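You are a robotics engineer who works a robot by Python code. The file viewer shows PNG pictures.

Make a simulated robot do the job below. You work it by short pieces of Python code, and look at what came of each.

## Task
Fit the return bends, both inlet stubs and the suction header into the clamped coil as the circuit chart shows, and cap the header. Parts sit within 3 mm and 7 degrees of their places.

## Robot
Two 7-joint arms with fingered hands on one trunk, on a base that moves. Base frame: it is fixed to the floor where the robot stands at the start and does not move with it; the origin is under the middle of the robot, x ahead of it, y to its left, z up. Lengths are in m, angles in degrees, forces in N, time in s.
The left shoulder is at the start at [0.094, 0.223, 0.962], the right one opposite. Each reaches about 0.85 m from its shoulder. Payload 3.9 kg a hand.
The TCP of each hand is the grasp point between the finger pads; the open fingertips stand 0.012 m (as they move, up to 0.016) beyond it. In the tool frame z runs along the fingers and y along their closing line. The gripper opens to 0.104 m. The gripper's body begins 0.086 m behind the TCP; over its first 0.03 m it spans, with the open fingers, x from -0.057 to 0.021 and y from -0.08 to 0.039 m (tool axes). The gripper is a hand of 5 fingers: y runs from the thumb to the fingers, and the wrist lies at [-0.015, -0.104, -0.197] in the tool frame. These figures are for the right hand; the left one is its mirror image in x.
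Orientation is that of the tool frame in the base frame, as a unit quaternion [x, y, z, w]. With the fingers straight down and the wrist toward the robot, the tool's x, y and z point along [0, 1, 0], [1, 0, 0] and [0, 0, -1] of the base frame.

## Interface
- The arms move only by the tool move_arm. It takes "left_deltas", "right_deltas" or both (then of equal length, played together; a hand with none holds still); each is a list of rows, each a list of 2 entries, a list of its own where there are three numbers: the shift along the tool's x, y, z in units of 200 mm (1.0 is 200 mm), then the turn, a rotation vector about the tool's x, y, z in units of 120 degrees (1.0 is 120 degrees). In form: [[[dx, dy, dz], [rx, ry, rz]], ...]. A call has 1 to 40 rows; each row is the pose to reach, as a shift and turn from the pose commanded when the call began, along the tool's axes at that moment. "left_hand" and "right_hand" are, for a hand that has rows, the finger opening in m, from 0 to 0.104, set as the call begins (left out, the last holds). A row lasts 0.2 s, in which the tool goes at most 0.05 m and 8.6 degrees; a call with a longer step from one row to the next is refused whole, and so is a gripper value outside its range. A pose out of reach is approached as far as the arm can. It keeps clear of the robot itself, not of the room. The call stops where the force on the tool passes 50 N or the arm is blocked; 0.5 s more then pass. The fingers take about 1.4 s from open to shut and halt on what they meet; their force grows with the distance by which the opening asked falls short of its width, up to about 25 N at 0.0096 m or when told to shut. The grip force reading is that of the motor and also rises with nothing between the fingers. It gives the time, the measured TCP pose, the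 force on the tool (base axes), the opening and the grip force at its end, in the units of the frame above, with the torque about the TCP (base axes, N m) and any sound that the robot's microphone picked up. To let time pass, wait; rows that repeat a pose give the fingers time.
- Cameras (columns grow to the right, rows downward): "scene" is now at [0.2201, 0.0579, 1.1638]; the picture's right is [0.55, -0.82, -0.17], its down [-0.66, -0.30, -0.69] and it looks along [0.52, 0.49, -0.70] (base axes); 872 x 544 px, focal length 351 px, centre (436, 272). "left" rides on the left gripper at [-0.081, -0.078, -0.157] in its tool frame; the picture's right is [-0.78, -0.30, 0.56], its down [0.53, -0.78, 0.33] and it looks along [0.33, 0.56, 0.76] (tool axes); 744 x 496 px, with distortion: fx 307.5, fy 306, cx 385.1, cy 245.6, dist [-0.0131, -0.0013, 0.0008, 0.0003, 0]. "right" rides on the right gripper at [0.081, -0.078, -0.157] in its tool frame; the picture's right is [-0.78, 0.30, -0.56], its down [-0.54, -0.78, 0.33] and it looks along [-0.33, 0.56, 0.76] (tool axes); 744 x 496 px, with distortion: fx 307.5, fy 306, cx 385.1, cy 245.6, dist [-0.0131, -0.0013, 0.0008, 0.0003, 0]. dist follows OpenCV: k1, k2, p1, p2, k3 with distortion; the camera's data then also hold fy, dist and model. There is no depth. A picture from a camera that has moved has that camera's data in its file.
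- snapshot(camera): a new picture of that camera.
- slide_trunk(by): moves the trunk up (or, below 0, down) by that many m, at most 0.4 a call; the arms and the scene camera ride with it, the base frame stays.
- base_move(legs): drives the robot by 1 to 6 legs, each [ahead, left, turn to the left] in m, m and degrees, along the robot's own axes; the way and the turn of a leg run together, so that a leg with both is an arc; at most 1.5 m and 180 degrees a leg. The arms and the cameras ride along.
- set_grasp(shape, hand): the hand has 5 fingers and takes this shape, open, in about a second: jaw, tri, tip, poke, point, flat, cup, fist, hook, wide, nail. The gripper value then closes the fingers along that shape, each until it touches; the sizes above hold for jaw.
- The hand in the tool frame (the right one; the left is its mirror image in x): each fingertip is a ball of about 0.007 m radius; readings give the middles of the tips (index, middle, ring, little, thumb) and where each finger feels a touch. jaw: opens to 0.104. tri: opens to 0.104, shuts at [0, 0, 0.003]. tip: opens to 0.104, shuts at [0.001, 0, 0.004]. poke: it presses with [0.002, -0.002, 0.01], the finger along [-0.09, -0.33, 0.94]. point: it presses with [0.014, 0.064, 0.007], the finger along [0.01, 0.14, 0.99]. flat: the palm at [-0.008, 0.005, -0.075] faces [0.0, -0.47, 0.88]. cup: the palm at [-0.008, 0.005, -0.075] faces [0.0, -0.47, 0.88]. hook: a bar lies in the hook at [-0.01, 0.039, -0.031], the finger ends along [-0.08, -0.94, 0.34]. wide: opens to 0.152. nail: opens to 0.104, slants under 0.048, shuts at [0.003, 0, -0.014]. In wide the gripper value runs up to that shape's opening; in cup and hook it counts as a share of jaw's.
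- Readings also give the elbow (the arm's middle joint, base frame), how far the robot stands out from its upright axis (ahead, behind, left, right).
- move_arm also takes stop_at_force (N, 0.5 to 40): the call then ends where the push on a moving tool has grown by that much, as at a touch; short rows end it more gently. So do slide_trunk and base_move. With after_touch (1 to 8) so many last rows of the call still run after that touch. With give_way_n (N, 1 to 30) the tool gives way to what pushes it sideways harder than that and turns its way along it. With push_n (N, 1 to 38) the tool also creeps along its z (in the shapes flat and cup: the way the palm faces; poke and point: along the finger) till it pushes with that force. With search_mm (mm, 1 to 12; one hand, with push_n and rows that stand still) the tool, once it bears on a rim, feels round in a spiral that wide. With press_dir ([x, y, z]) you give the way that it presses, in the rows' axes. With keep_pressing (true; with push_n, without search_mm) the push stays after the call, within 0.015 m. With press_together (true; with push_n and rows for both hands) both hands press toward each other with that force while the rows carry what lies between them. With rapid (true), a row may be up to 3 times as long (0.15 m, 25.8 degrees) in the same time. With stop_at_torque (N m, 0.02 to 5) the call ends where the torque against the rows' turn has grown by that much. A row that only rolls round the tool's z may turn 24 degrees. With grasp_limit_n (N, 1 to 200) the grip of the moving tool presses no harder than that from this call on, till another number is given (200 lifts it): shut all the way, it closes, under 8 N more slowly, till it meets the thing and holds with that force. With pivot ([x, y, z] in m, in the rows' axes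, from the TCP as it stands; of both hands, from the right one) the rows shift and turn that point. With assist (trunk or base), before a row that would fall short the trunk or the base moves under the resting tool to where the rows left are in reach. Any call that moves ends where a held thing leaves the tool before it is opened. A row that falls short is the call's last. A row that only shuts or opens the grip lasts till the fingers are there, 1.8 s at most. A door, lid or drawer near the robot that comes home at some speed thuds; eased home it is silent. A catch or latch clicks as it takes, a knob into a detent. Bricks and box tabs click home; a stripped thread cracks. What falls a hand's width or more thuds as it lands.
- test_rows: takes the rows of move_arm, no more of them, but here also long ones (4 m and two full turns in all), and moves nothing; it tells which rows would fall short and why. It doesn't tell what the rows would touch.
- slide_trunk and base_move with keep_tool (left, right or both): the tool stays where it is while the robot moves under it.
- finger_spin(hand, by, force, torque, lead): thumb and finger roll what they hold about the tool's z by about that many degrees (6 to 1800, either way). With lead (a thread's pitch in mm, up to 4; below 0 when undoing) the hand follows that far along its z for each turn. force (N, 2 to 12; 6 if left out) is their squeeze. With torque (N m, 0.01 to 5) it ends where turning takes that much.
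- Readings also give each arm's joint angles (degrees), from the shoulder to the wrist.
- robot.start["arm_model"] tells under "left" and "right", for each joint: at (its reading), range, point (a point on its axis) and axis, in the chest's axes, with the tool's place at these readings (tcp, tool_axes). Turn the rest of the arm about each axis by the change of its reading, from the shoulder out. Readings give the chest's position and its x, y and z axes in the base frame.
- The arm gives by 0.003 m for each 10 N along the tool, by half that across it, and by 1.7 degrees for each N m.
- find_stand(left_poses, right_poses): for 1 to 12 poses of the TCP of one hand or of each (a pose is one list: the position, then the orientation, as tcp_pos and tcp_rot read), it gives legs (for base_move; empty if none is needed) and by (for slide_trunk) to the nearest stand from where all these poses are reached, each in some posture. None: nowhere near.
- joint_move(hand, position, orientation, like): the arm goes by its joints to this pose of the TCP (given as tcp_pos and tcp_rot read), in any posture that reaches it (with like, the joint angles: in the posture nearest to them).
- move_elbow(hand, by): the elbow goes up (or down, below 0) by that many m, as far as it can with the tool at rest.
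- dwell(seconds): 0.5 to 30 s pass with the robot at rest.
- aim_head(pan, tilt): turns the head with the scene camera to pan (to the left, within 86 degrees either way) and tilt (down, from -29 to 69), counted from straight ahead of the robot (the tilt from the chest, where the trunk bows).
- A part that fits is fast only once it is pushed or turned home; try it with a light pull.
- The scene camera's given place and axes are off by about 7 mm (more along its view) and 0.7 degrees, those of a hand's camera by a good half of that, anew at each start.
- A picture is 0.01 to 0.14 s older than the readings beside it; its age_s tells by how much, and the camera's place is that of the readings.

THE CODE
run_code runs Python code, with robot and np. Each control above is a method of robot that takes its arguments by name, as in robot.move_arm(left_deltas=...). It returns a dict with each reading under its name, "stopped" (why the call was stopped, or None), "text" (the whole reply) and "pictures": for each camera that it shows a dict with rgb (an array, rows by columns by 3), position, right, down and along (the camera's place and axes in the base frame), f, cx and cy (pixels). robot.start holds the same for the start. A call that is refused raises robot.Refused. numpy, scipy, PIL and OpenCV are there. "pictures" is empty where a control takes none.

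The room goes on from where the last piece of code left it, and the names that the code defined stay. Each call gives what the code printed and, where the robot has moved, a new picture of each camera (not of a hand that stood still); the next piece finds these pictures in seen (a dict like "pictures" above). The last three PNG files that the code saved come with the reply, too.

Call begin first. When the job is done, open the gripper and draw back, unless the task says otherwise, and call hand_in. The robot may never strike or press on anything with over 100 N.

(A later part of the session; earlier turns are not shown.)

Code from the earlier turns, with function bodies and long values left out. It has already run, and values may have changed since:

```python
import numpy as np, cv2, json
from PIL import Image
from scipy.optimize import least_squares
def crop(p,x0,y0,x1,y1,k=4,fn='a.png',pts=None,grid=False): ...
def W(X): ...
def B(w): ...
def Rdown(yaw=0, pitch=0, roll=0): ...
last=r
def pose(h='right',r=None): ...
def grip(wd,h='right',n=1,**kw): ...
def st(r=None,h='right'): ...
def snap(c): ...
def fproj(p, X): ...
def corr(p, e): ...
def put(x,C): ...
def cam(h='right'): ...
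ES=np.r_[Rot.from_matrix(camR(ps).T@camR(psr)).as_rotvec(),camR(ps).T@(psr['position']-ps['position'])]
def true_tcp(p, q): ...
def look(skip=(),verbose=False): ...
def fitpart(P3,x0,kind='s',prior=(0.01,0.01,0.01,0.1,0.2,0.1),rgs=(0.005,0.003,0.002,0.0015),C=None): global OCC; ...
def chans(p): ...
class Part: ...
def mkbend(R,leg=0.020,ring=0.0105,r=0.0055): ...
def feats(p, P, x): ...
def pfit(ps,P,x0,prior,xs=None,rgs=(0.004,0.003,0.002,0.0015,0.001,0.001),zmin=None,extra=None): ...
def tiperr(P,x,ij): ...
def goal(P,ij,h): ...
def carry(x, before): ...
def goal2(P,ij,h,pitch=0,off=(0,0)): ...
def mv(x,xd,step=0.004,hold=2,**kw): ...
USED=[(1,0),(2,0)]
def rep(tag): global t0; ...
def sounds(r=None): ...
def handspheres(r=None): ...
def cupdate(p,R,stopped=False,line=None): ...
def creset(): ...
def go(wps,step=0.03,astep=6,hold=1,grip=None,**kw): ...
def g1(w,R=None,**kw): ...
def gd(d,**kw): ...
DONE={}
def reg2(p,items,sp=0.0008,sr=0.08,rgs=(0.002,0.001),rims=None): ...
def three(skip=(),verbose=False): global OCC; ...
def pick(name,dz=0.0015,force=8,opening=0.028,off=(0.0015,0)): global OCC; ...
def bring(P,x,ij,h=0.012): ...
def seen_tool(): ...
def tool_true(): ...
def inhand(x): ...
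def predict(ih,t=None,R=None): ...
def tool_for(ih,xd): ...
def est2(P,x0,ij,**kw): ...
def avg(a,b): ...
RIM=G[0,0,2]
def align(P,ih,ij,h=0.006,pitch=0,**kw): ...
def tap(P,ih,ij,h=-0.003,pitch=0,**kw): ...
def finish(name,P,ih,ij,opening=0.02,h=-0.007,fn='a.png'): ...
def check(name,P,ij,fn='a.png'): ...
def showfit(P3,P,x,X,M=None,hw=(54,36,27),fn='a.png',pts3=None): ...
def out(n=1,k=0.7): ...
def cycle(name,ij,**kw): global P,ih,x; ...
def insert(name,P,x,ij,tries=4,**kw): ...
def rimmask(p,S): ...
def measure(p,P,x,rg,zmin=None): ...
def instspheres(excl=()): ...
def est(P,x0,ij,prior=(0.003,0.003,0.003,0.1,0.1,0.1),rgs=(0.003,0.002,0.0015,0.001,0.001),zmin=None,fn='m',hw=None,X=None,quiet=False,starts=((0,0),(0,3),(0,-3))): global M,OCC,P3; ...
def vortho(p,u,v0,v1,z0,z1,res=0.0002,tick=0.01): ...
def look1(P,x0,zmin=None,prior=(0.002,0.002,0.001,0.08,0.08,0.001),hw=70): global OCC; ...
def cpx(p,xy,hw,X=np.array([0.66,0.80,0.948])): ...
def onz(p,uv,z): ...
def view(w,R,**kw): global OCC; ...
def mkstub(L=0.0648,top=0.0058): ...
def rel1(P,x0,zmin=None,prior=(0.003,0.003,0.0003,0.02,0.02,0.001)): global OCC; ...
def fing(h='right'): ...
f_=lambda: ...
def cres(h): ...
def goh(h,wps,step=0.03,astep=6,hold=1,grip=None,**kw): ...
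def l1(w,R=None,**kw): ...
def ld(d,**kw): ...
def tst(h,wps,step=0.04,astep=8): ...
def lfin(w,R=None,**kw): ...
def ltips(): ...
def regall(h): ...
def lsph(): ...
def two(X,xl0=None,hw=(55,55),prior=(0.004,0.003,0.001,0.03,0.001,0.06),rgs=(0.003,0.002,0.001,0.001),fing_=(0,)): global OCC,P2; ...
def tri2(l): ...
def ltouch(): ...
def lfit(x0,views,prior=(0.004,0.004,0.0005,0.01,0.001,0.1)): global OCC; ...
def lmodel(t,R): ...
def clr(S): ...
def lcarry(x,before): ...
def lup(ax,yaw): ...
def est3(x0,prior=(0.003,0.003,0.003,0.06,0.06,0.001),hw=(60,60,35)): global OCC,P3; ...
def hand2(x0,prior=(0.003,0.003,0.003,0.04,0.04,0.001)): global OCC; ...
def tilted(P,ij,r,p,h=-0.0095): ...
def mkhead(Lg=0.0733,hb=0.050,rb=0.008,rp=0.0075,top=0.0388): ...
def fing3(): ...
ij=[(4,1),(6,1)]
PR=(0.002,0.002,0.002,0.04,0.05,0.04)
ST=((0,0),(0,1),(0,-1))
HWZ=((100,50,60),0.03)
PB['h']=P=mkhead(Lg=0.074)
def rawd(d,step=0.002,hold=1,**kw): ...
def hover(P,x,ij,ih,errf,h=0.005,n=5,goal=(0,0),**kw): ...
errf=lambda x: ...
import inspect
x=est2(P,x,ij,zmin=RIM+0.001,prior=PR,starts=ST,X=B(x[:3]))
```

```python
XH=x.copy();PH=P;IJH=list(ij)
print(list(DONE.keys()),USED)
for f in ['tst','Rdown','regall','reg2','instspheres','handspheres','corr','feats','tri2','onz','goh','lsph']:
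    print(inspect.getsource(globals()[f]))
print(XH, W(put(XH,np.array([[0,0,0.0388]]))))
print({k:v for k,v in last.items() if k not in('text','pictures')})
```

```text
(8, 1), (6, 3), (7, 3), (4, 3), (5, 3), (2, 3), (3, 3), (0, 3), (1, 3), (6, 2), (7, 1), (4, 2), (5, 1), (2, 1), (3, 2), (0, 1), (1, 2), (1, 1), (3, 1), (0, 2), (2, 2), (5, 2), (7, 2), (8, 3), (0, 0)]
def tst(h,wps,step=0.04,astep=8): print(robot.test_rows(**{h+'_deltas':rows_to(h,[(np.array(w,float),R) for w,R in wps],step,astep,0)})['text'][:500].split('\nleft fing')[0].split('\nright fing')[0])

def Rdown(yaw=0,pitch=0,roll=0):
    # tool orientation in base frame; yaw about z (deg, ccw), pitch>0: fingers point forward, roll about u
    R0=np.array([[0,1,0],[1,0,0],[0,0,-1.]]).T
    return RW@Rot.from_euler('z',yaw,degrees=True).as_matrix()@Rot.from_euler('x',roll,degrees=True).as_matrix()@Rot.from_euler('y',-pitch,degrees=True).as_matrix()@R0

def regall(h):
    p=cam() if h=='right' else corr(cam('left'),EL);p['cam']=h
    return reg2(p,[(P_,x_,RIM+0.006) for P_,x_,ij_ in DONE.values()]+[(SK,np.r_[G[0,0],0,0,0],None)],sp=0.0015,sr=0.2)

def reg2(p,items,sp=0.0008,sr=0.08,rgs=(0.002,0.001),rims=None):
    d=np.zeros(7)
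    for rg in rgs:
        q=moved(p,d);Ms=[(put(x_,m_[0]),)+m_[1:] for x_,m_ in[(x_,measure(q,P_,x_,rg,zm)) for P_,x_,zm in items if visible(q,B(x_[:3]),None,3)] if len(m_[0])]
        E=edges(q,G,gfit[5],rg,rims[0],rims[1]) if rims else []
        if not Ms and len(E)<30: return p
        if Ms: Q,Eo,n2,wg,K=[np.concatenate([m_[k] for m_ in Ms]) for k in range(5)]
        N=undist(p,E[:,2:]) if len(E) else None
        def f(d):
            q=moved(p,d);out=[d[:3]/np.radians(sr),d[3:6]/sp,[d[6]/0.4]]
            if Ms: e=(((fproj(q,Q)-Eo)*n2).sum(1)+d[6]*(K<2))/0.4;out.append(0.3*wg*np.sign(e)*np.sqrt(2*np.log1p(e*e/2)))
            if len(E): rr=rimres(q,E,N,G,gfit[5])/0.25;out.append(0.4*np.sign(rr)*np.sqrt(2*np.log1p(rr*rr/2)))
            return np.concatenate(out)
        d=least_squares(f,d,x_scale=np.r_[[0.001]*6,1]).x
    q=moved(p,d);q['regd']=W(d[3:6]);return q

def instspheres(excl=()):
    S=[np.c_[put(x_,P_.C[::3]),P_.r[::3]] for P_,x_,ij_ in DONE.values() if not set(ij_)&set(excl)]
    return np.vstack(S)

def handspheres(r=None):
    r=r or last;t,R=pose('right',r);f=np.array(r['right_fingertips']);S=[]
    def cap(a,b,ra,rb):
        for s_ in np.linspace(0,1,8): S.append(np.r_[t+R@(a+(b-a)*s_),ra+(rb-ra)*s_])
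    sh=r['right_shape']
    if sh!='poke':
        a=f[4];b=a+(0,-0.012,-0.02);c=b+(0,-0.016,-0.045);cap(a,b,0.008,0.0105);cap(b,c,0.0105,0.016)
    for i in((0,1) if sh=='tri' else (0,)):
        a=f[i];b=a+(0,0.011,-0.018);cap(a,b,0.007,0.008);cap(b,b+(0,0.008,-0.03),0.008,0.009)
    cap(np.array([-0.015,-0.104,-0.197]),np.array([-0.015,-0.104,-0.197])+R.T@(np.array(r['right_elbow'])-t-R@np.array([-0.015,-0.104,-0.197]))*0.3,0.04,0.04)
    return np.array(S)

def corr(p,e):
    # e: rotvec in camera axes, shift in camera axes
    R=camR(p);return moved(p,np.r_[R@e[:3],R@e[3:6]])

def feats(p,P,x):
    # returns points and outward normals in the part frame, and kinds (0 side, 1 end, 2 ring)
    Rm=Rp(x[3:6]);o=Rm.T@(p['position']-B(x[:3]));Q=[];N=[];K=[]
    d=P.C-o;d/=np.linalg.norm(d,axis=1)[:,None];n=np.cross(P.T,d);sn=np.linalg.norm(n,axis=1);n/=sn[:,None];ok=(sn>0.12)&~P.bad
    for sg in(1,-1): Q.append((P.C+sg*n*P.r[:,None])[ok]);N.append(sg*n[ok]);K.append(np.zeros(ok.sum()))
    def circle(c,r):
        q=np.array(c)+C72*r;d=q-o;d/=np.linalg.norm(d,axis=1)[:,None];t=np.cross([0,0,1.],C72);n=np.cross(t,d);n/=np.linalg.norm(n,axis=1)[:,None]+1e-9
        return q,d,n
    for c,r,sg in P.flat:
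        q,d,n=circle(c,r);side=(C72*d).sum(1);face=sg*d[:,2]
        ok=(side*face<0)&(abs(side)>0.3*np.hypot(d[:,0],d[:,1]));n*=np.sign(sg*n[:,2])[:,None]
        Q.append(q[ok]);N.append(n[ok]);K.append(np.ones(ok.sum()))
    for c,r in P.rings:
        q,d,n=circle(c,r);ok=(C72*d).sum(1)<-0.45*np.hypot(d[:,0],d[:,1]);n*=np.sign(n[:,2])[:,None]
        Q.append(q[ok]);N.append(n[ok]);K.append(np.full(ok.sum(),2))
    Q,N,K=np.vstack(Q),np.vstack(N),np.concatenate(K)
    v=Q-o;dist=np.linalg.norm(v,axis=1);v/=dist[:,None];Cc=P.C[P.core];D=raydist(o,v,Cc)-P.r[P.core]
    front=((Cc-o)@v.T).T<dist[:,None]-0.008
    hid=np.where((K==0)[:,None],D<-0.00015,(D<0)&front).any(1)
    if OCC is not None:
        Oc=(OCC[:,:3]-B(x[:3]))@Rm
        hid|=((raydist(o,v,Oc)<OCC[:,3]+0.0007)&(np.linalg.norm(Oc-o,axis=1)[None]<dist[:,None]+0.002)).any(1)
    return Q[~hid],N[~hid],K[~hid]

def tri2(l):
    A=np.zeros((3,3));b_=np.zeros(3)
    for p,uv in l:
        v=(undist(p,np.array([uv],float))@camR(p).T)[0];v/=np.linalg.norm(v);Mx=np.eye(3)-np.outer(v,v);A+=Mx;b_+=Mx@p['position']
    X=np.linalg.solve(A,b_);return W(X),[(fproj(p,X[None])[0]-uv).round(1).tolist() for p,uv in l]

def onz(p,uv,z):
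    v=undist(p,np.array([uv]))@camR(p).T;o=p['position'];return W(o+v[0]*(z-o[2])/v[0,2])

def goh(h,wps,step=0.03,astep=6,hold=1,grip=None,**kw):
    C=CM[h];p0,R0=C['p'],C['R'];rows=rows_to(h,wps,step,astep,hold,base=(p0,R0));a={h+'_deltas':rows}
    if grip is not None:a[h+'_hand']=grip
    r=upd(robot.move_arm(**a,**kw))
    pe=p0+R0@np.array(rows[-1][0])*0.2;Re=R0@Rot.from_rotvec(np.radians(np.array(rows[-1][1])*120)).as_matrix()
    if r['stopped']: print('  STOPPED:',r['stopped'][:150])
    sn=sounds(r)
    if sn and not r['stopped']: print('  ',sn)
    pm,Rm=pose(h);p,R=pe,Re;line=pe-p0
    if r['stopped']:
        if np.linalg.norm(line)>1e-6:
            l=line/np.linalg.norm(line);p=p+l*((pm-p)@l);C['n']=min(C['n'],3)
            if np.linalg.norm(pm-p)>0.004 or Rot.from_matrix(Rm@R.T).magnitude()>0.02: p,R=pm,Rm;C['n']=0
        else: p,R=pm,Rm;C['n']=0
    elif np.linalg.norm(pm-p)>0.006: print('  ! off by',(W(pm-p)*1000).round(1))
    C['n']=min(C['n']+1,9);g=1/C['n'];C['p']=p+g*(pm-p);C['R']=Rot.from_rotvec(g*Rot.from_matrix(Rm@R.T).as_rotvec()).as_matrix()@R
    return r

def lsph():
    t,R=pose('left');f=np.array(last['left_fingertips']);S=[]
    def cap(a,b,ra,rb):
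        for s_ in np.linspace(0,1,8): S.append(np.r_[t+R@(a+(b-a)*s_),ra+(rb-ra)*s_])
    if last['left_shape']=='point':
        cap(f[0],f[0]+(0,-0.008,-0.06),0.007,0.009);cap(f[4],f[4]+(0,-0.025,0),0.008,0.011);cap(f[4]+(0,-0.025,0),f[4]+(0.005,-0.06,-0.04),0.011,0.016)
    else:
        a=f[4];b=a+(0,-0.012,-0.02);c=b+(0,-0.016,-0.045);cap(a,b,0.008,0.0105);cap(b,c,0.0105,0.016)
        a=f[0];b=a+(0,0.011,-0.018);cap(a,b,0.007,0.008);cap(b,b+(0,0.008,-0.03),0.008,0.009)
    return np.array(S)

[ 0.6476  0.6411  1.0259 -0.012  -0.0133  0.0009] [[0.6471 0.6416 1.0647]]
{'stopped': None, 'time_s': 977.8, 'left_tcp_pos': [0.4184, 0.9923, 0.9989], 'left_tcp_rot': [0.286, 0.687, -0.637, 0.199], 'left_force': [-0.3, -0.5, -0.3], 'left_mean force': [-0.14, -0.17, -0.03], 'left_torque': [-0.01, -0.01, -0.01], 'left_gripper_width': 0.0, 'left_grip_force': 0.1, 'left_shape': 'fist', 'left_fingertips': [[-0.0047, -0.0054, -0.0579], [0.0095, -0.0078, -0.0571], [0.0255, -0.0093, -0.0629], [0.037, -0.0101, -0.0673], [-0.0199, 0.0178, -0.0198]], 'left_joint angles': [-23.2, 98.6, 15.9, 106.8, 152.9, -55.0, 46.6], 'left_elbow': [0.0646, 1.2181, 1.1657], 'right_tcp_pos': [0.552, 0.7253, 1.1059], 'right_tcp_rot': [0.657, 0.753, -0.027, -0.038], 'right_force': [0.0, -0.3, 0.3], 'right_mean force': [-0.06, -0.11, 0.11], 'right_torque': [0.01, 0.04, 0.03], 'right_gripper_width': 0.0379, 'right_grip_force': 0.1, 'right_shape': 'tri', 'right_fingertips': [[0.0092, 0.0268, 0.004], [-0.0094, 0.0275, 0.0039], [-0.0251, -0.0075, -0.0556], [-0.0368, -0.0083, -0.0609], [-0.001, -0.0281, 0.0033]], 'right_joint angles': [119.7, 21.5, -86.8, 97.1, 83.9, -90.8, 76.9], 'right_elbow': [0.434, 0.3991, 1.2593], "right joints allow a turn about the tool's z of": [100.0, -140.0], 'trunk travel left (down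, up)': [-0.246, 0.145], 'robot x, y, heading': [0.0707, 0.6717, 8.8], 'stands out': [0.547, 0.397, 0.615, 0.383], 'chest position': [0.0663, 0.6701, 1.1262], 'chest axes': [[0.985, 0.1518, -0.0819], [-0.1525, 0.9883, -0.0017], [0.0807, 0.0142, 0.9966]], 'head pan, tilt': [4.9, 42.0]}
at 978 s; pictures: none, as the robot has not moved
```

```python
print(list(DONE.keys()))
DONE['H']=(PH,XH,IJH);USED+=IJH if isinstance(USED,list) else None
capw=np.array([0.857,0.1451,0.7841])
for yaw,pitch in[(0,0),(0,15),(-30,0),(-30,15),(30,0),(-60,10)]:
    print(yaw,pitch)
    tst('right',[((0.65,0.64,1.13),Rdown(0,0)),((0.68,0.40,1.12),Rdown(0,0)),((0.72,0.3,1.05),Rdown(yaw,pitch)),((0.857,0.145,0.86),Rdown(yaw,pitch)),((0.857,0.145,0.782),Rdown(yaw,pitch))],step=0.05,astep=10)
```

```text
['s2', 's3', 's4', 's8', 's7', 's6', 's1', 's0', 's5', 'm3', 'm2', 'm1', 'm0', 'l0', 'l1', 'l2', 't1', 't0']
0 0
right hand would fall short: row 16, 17 (row 16: the arm is stretched; short by 0.028 m and 0.0 degrees; the last pose is in reach with the trunk moved by -0.15 m; with assist the robot looks for a place from which the rows are in reach)
0 15
every row is in reach
-30 0
every row is in reach
-30 15
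every row is in reach
30 0
right hand would fall short: row 14, 15, 16, 17 (row 14: joint 4 at its end (1 is at the shoulder); short by 0.014 m and 0.0 degrees; the last pose is in reach with the trunk moved by -0.15 m; with assist the robot looks for a place from which the rows are in reach)
-60 10
every row is in reach
at 978 s; pictures: scene
```

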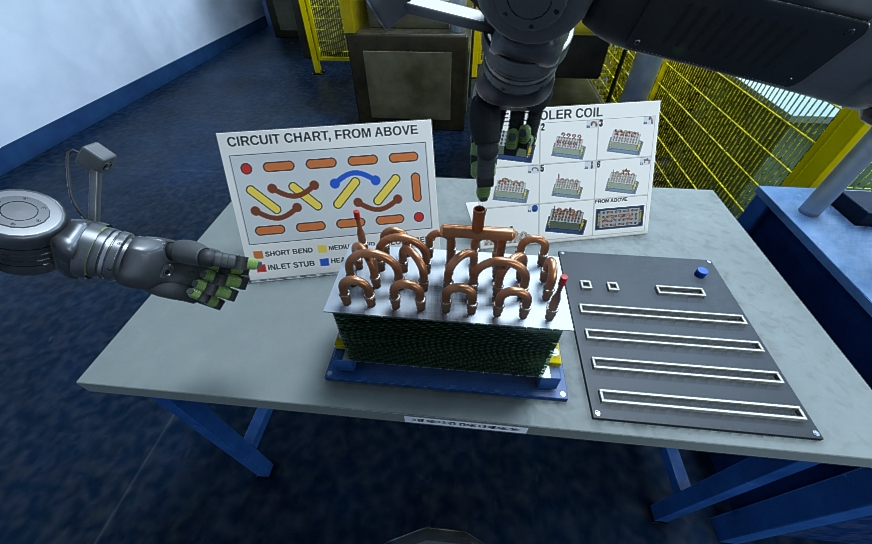

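```python
go([(np.array((0.65,0.635,1.13)),Rdown(0,0)),(np.array((0.68,0.40,1.125)),Rdown(0,0))],step=0.03)
go([(np.array((0.72,0.3,1.05)),Rdown(-20,0)),(np.array((0.84,0.16,0.86)),Rdown(-40,0))],step=0.03,hold=2);st()
p=cam();c=fproj(p,B(capw)[None])[0];print(c);crop(p,c[0]-60,c[1]-60,c[0]+60,c[1]+60,k=7,pts=[c]);CV=[p]
```

```text
t 984.1 W [0.8397 0.1581 0.8603] pitch/roll/yaw [  0.4   0.2 -39.5] F [0.7 0.5 0.4] T [-0.03, -0.02, -0.01] w 0.038 gf 0.2 q [ 90  45 -97  49  64 -56  55]
[341.0974 299.4234]
at 984 s; pictures: scene, right, a.png
```

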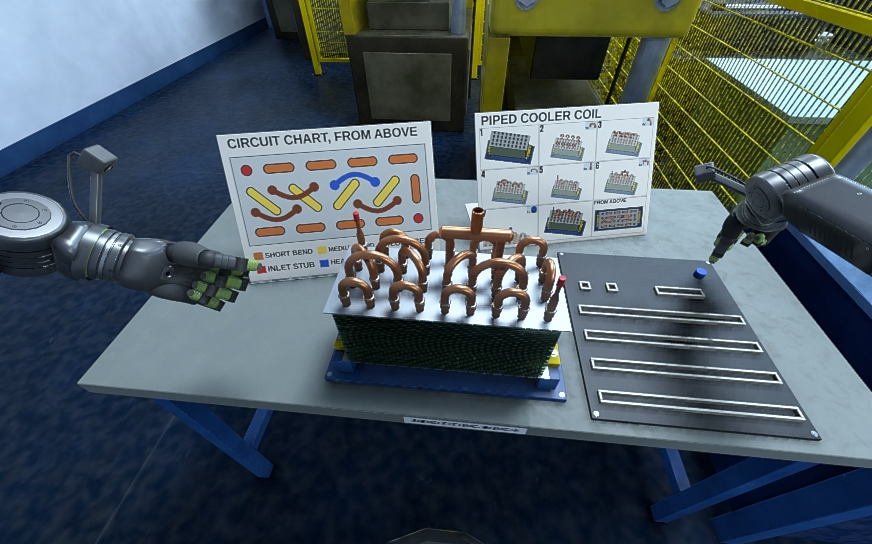

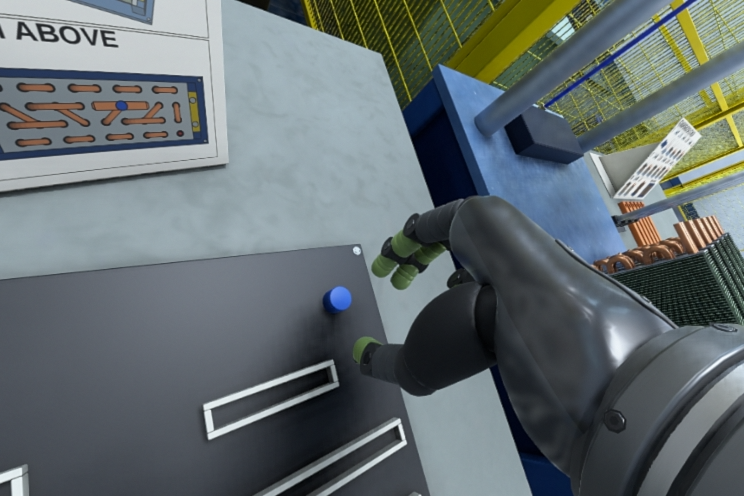

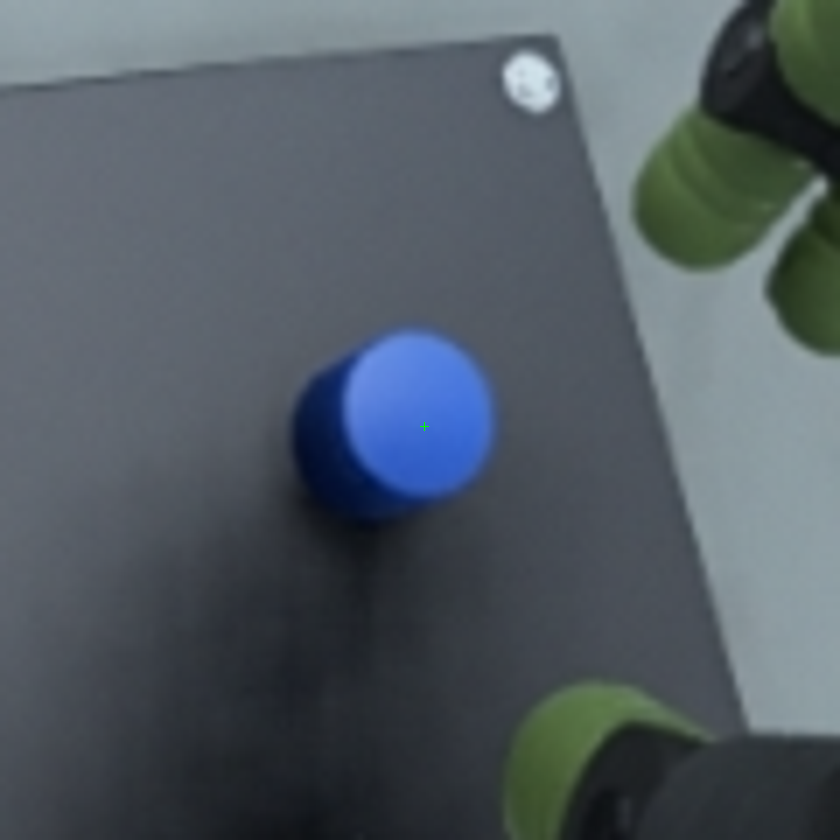

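```python
grip(0.05,n=1)
for w,yaw,pitch in[((0.857,0.145,0.825),-40,0),((0.845,0.12,0.825),-70,10),((0.865,0.115,0.83),-20,25)]:
    g1(w,Rdown(yaw,pitch),step=0.02,hold=2,stop_at_force=5) if False else g1(w,Rdown(yaw,pitch),step=0.02,hold=2)
    st();CV.append(cam())
def mkcap(r=0.0095,H=0.0135):
    z=np.arange(-H+0.0005,0,0.0005);C=np.c_[0*z,0*z,z]
    P=Part(C,r,[((0,0,-H),r,-1),((0,0,0),r,1)],[],[(0,0,-H)])
    P.T=np.tile([0,0,1.],(len(z),1));P.bad=0*z>1;P.core=0*z>1;P.blue=True
    return P
tl=[]
for p in CV:
    c=fproj(p,B(capw)[None])[0];tl.append(crop(p,round(c[0])-35,round(c[1])-35,round(c[0])+35,round(c[1])+35,k=7,pts=[c],fn=None))
Image.fromarray(np.hstack(tl)).save('a.png')
```

```text
t 986.1 W [0.8599 0.1437 0.8247] pitch/roll/yaw [  0.1  -0.1 -40. ] F [ 0.1  0.1 -0.4] T [0.0, 0.0, -0.04] w 0.0476 gf 0.1 q [ 85  36 -94  29  69 -50  45]
t 987.8 W [0.8464 0.1199 0.8273] pitch/roll/yaw [  9.9  -0.1 -70.1] F [-0.3 -0.5  0.2] T [-0.02, 0.03, 0.02] w 0.0476 gf 0.0 q [  85   29 -104   24   55  -62   84]
t 990.2 W [0.866  0.1161 0.8312] pitch/roll/yaw [ 24.9   0.1 -19.8] F [0.9 0.1 0.5] T [-0.01, -0.03, -0.02] w 0.0476 gf 0.1 q [  85   52 -109   52   28  -18   82]
at 990 s; pictures: scene, right, a.png
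```

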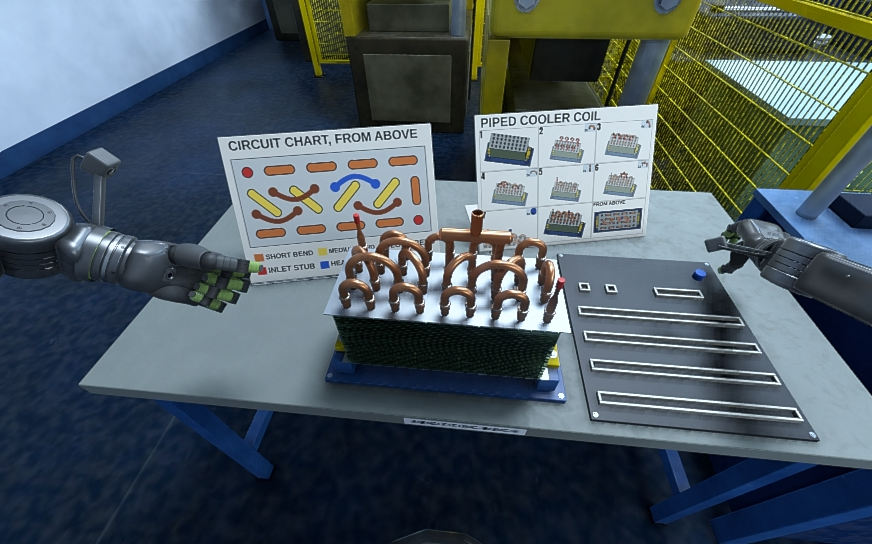

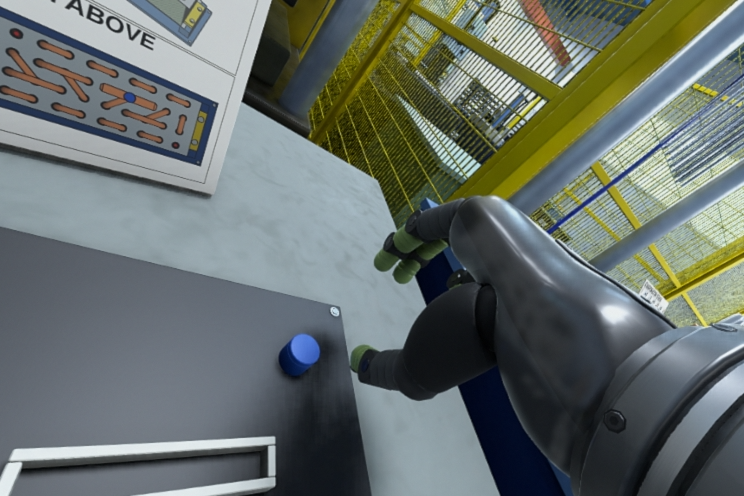

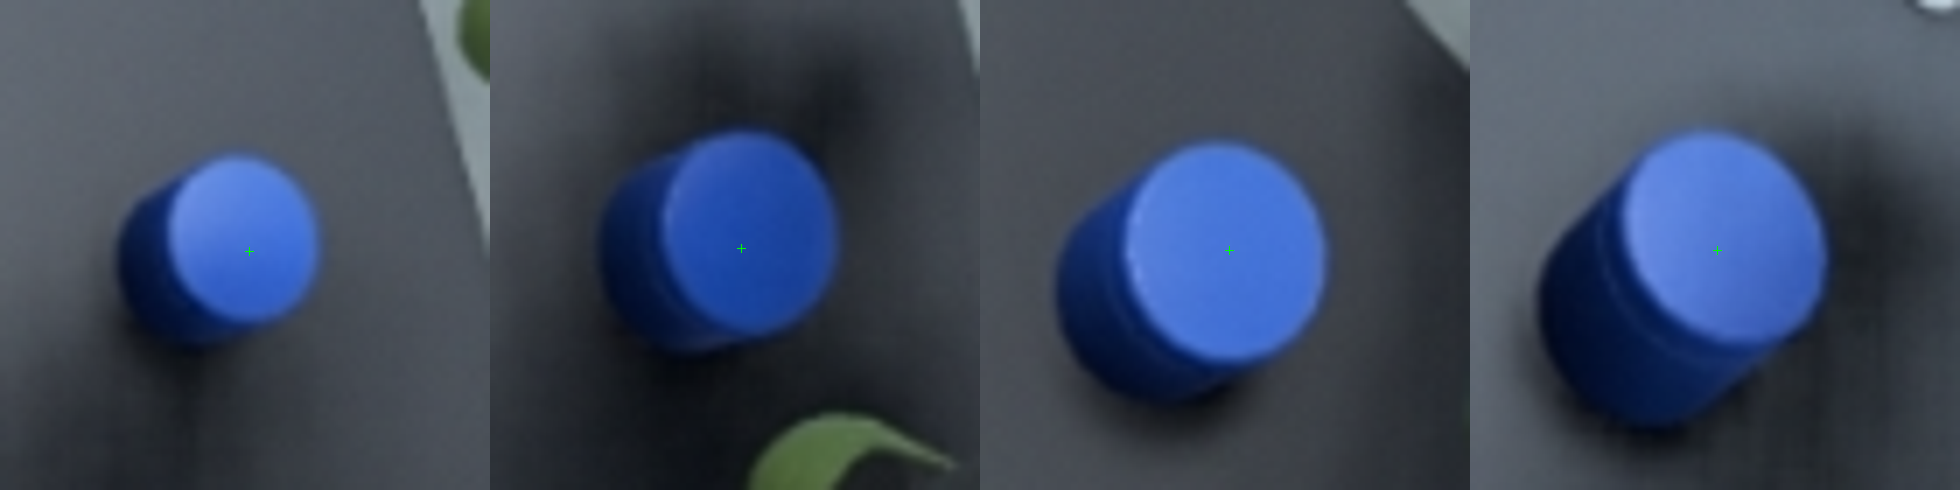

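```python
from scipy.ndimage import map_coordinates
def blueedge(p,c,rmax=30,n=90):
    im=p['rgb'].astype(float);bl=im[...,2]-0.5*(im[...,0]+im[...,1]);E=[]
    for a in np.linspace(0,2*np.pi,n,endpoint=False):
        t=np.arange(0,rmax,0.1);S=c[None]+t[:,None]*np.array([np.cos(a),np.sin(a)])[None]
        v=map_coordinates(bl,[S[:,1],S[:,0]],order=1)
        k=np.argmax(v<18)
        if k<25 or k>len(t)-25: continue
        hi=v[k-25:k-12].mean();lo=v[k+8:k+20].mean();th=(hi+lo)/2;j=k-25+np.argmax(v[k-25:]<th);E.append(S[j])
    return np.array(E)
A72=np.linspace(0,2*np.pi,120,endpoint=False)
def caphull(p,x,r,H,rb=None):
    rb=rb or r
    Q=np.vstack([np.c_[r*np.cos(A72),r*np.sin(A72),0*A72],np.c_[rb*np.cos(A72),rb*np.sin(A72),0*A72-H]])
    return fproj(p,put(x,Q))
NN=np.c_[np.cos(A72),np.sin(A72)]
def sdist(Hh,E): return (E@NN.T-(Hh@NN.T).max(0)[None]).max(1)
Es=[blueedge(p,fproj(p,B(capw-(0,0,0.007))[None])[0]) for p in CV]
def f(y):
    x_=np.r_[y[:3],0,0,0];o=[]
    for i,(p,E) in enumerate(zip(CV,Es)):
        o.append(sdist(caphull(p,x_,y[3],y[4])+y[5+2*i:7+2*i],E)/0.3*0.4)
    return np.concatenate(o+[y[5:]/1.0])
o=least_squares(f,np.r_[capw,0.0095,0.0135,np.zeros(8)],x_scale=np.r_[[0.001]*5,np.ones(8)],loss='soft_l1');y=o.x
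print(y.round(4),[len(E) for E in Es],np.sqrt(np.diag(np.linalg.inv(o.jac.T@o.jac)))[:5]*1000)
tl=[]
for i,p in enumerate(CV):
    c=fproj(p,B(capw)[None])[0];x0,y0=round(c[0])-35,round(c[1])-35;im=crop(p,x0,y0,x0+70,y0+70,k=7,fn=None)
    for q in caphull(p,np.r_[y[:3],0,0,0],y[3],y[4])+y[5+2*i:7+2*i]: cv2.circle(im,(int((q[0]-x0+.5)*7),int((q[1]-y0+.5)*7)),1,(0,255,0),-1)
    for q in Es[i]: cv2.circle(im,(int((q[0]-x0+.5)*7),int((q[1]-y0+.5)*7)),1,(255,0,255),-1)
    tl.append(im)
Image.fromarray(np.hstack(tl)).save('a.png')
```

```text
[ 0.8583  0.1444  0.7847  0.0109  0.0145 -0.9199 -0.4166  0.8748 -0.6483  0.0732  2.0838  0.0825 -0.2942] [90, 90, 90, 90] [0.5421 1.032  1.4571 0.099  0.2784]
at 990 s; pictures: a.png
```

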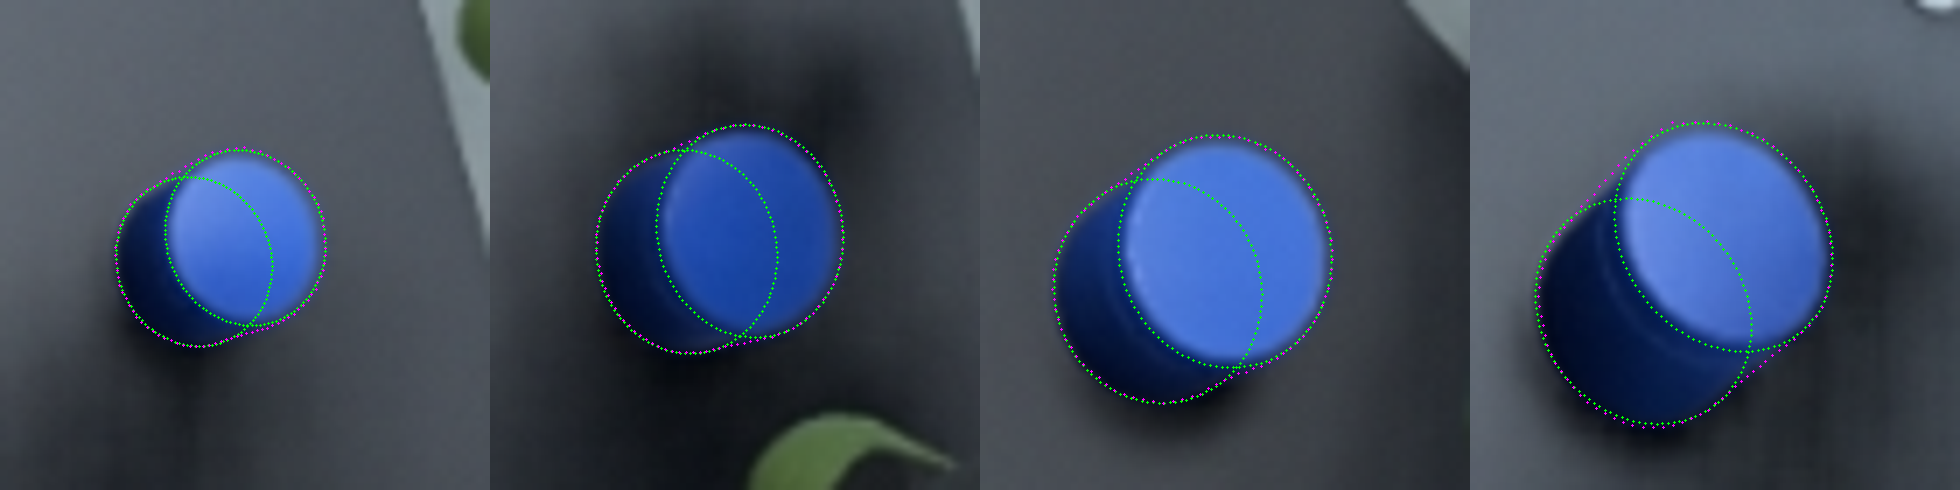

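```python
RC,HC=0.0103,0.0146
capw=np.array([0.8583,0.1444,0.785]);Rg=Rdown(-42,0)
tst('right',[((0.858,0.144,0.83),Rg),((0.858,0.144,0.781),Rg)],step=0.02,astep=6)
g1((0.8583,0.1444,0.83),Rg,step=0.02,hold=1)
g1((0.8583,0.1444,0.803),Rg,step=0.008,hold=2,grip=0.042);st();fing3()
def caprel(x0,n=1):
    p=cam();E=blueedge(p,fproj(p,B(x0[:3]-(0,0,0.007))[None])[0],rmax=35)
    def f(y):
        return np.r_[(sdist(caphull(p,np.r_[y[:3],0,0,0],RC,HC),E)-0.8)/0.3*0.4,(y[2]-x0[2])/0.0003]
    o=least_squares(f,x0[:3],x_scale=0.001,loss='cauchy');t,R=pose()
    c=fproj(p,B(o.x)[None])[0];x1,y1=round(c[0])-50,round(c[1])-50;im=crop(p,x1,y1,x1+100,y1+100,k=7,fn=None)
    for q in caphull(p,np.r_[o.x,0,0,0],RC,HC): cv2.circle(im,(int((q[0]-x1+.5)*7),int((q[1]-y1+.5)*7)),1,(0,255,0),-1)
    Image.fromarray(im).save('a.png')
    print('cap W',o.x.round(4),'in tool',(R.T@(B(o.x)-t)*1000).round(1),'cap-TCP W',((o.x-W(t))*1000).round(1));return o.x
cx=caprel(capw)
```

```text
every row is in reach
t 993.4 W [0.8593 0.1443 0.8036] pitch/roll/yaw [  0.1   0.1 -42. ] F [ 0.2 -0.3  1.4] T [0.03, 0.01, 0.02] w 0.0422 gf 0.0 q [  86   32 -112   23   84  -44   47]
  tips [[9.4, 28.0, 3.8], [-8.8, 28.7, 4.2], [-0.7, -29.2, 2.7]] touch None w 0.0422 gf 0.0 F [ 0.2  0.1 -0. ]
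Traceback (most recent call last):
  File "code175", line 15, in <module>
    cx=caprel(capw)
  File "code175", line 10, in caprel
    o=least_squares(f,x0[:3],x_scale=0.001,loss='cauchy');t,R=pose()
  File "code175", line 9, in f
    return np.r_[(sdist(caphull(p,np.r_[y[:3],0,0,0],RC,HC),E)-0.8)/0.3*0.4,(y[2]-x0[2])/0.0003]
                  ~~~~~^^^^^^^^^^^^^^^^^^^^^^^^^^^^^^^^^^^^^^^
  File "code174", line 17, in sdist
    def sdist(Hh,E): return (E@NN.T-(Hh@NN.T).max(0)[None]).max(1)
                             ~^~~~~
ValueError: matmul: Input operand 1 has a mismatch in its core dimension 0, with gufunc signature (n?,k),(k,m?)->(n?,m?) (size 2 is different from 0)
at 993 s; pictures: scene, right
```

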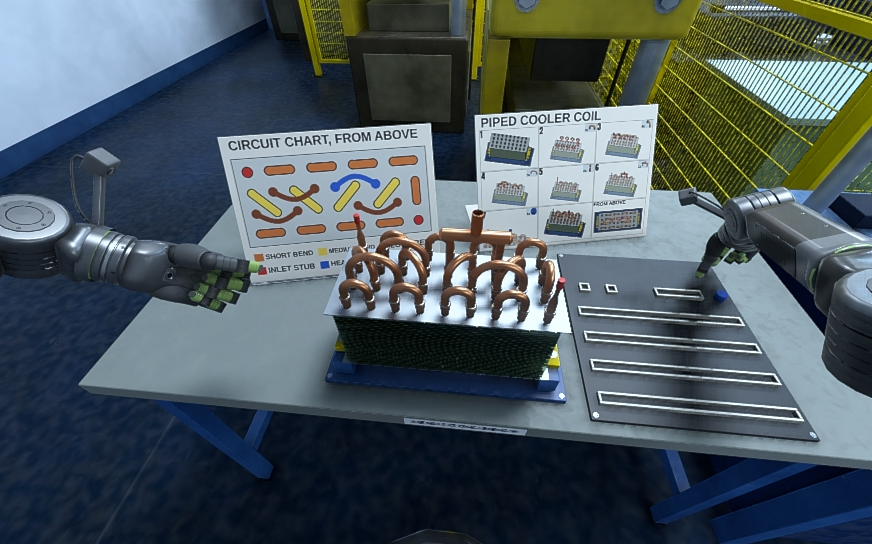

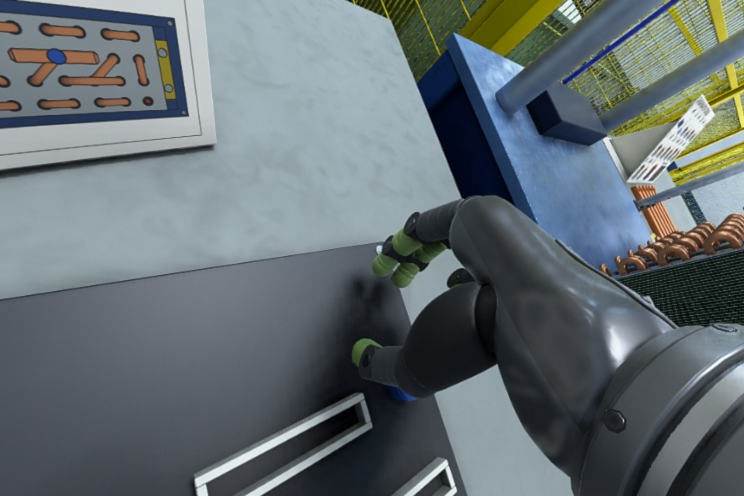

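```python
print(last['text'][:1500])
ps=snap('scene');a=crop(ps,670,230,780,340,k=7,fn=None)
p=cam();b=crop(p,345,330,455,440,k=7,fn=None)
Image.fromarray(np.hstack([a,b])).save('a.png')
```

```text
time_s: 993.4
left_tcp_pos: [0.4182, 0.992, 0.9992]
left_tcp_rot: [0.287, 0.688, -0.637, 0.199]
left_force: [0.0, -0.7, -0.5]
left_mean force: [-0.4, 0.25, -0.03]
left_torque: [0.04, 0.01, -0.02]
left_gripper_width: 0.0
left_grip_force: 0.1
left_shape: fist
left_fingertips: [[-0.0047, -0.0054, -0.0579], [0.0095, -0.0078, -0.0571], [0.0255, -0.0093, -0.0629], [0.037, -0.0101, -0.0673], [-0.0199, 0.0178, -0.0198]]
left_joint angles: [-26.1, 98.4, 17.9, 106.4, 152.8, -54.9, 45.9]
left_elbow: [0.0645, 1.2202, 1.1676]
right_tcp_pos: [0.8299, 0.2654, 0.8036]
right_tcp_rot: [0.882, 0.471, 0.001, 0.0]
right_force: [0.2, -0.3, 1.4]
right_mean force: [0.2, 0.13, -0.03]
right_torque: [0.03, 0.01, 0.02]
right_gripper_width: 0.0422
right_grip_force: 0.0
right_shape: tri
right_fingertips: [[0.0094, 0.028, 0.0038], [-0.0088, 0.0287, 0.0042], [-0.025, -0.0067, -0.0551], [-0.0366, -0.0078, -0.0616], [-0.0007, -0.0292, 0.0027]]
right_joint angles: [86.1, 32.3, -111.7, 23.4, 84.5, -44.0, 46.7]
right_elbow: [0.4431, 0.3397, 1.0816]
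right joints allow a turn about the tool's z of: [10.0, -20.0]
trunk travel left (down, up): [-0.246, 0.145]
robot x, y, heading: [0.0707, 0.6717, 8.8]
stands out: [0.738, 0.395, 0.613, 0.576]
chest position: [0.0665, 0.6681, 1.1312]
chest axes: [[0.9853, 0.152, -0.0777], [-0.1525, 0.9883, -0.0004], [0.0767, 0.0122, 0.997]]
head pan, tilt: [4.9, 42.0]
at 993 s; pictures: a.png
```

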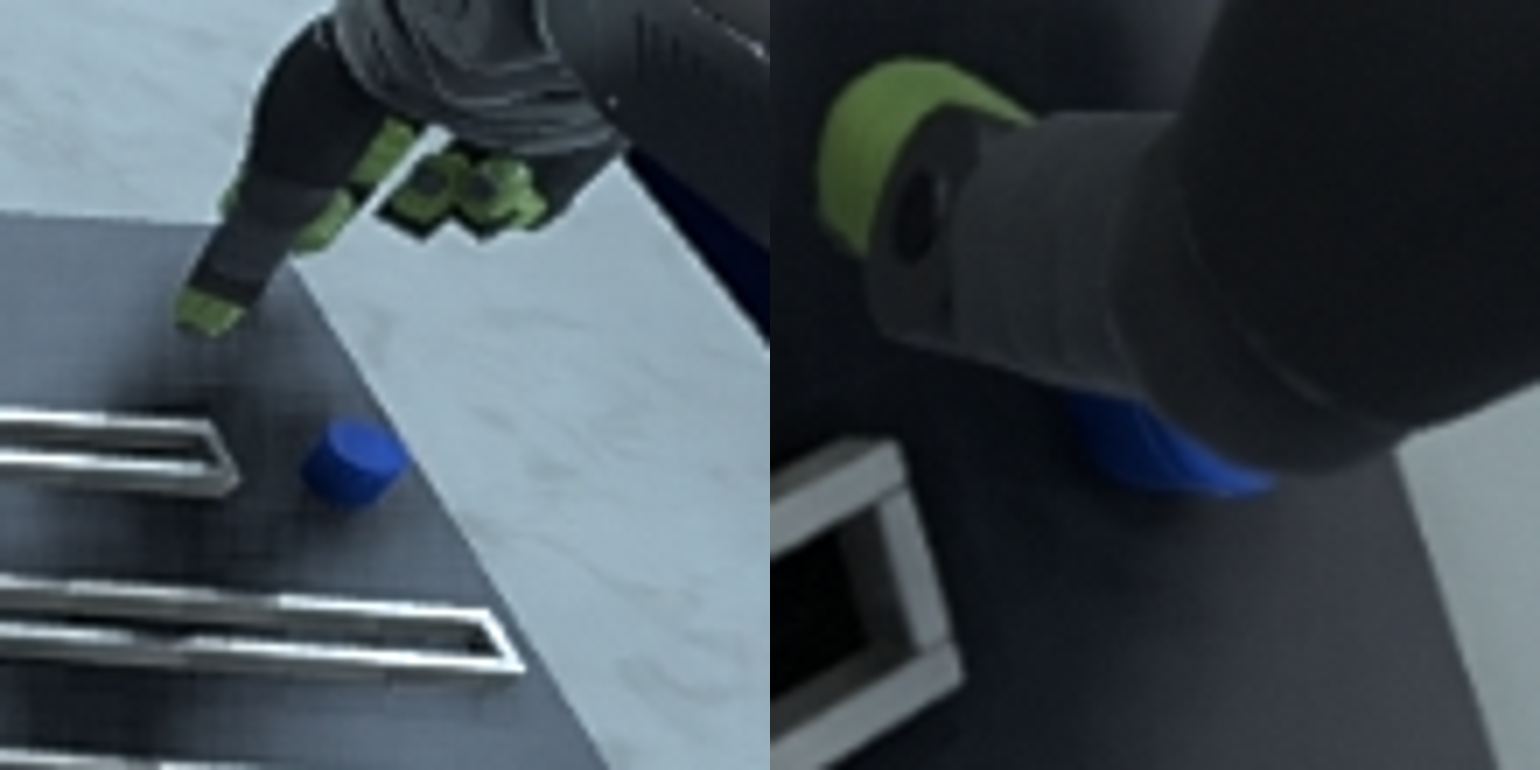

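```python
creset()
c0=onz(corr(dict(ps),ES),(670+358/7,230+445/7),0.785);print(c0)
g1((0.852,0.147,0.84),Rg,step=0.005,hold=1,stop_at_force=4);st()
g1((c0[0],c0[1],0.84),Rg,step=0.01,hold=2,stop_at_force=4);st()
cx=caprel(np.r_[c0[:2],0.785])
```

```text
[0.7995 0.1268 0.785 ]
t 995.6 W [0.8516 0.1483 0.8405] pitch/roll/yaw [  0.1   0.1 -42.1] F [-0.1 -1.  -0.4] T [-0.02, -0.01, -0.01] w 0.0422 gf 0.0 q [  93   38 -117   36   82  -47   54]
t 998.4 W [0.8001 0.1266 0.8388] pitch/roll/yaw [ -0.    0.2 -41.9] F [ 0.7 -0.4  0.6] T [0.0, -0.02, 0.03] w 0.0422 gf 0.0 q [  99   51 -120   57   72  -47   65]
cap W [0.7993 0.1249 0.785 ] in tool [-2.   0.5 53.8] cap-TCP W [ -0.9  -1.7 -53.8]
at 998 s; pictures: scene, right, a.png
```

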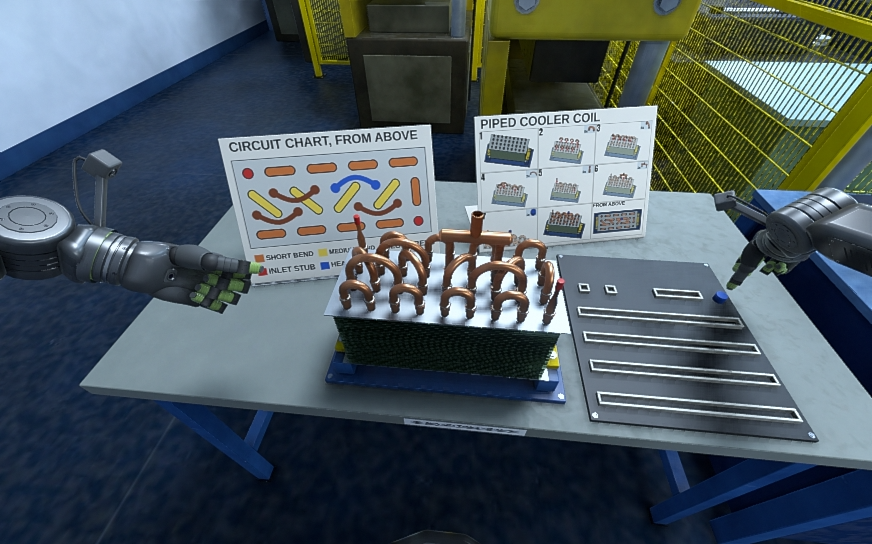

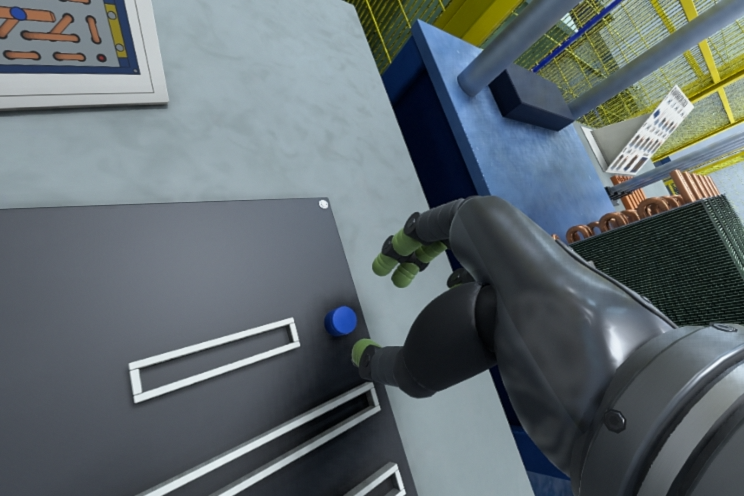

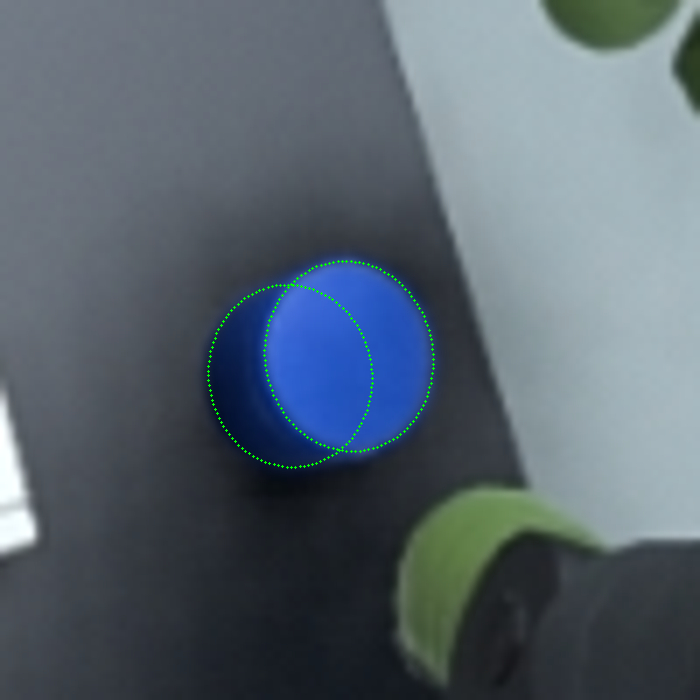

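```python
p=cam()
for uv in[(294,318),(300,347),(373,383),(380,409)]: print(onz(p,uv,0.777).round(4))
capw=cx.copy();Rg=Rdown(-25,0)
tst('right',[((capw[0],capw[1],0.84),Rg),((capw[0],capw[1],0.781),Rg)],step=0.02,astep=6)
g1((capw[0],capw[1],0.84),Rg,step=0.005,astep=3,hold=1,stop_at_force=4);st()
g1((capw[0],capw[1],0.803),Rg,step=0.004,hold=2,stop_at_force=3);st()
cx=caprel(capw)
```

```text
[0.811  0.1597 0.777 ]
[0.7902 0.1607 0.777 ]
[0.7459 0.112  0.777 ]
[0.7264 0.1125 0.777 ]
every row is in reach
t 1000.0 W [0.7983 0.1247 0.8391] pitch/roll/yaw [ -0.1  -0.3 -25. ] F [ 0.1  0.6 -0.1] T [0.04, -0.03, 0.01] w 0.0422 gf 0.1 q [  97   54 -115   56   81  -40   39]
t 1002.6 W [0.7986 0.1245 0.8044] pitch/roll/yaw [ -0.1  -0.2 -25.2] F [ 0.4  0.6 -1. ] T [-0.01, 0.01, 0.0] w 0.0422 gf 0.1 q [  94   52 -118   54   82  -35   40]
cap W [0.7986 0.1244 0.7824] in tool [ 0.  0. 22.] cap-TCP W [ -0.  -0. -22.]
at 1003 s; pictures: scene, right, a.png
```

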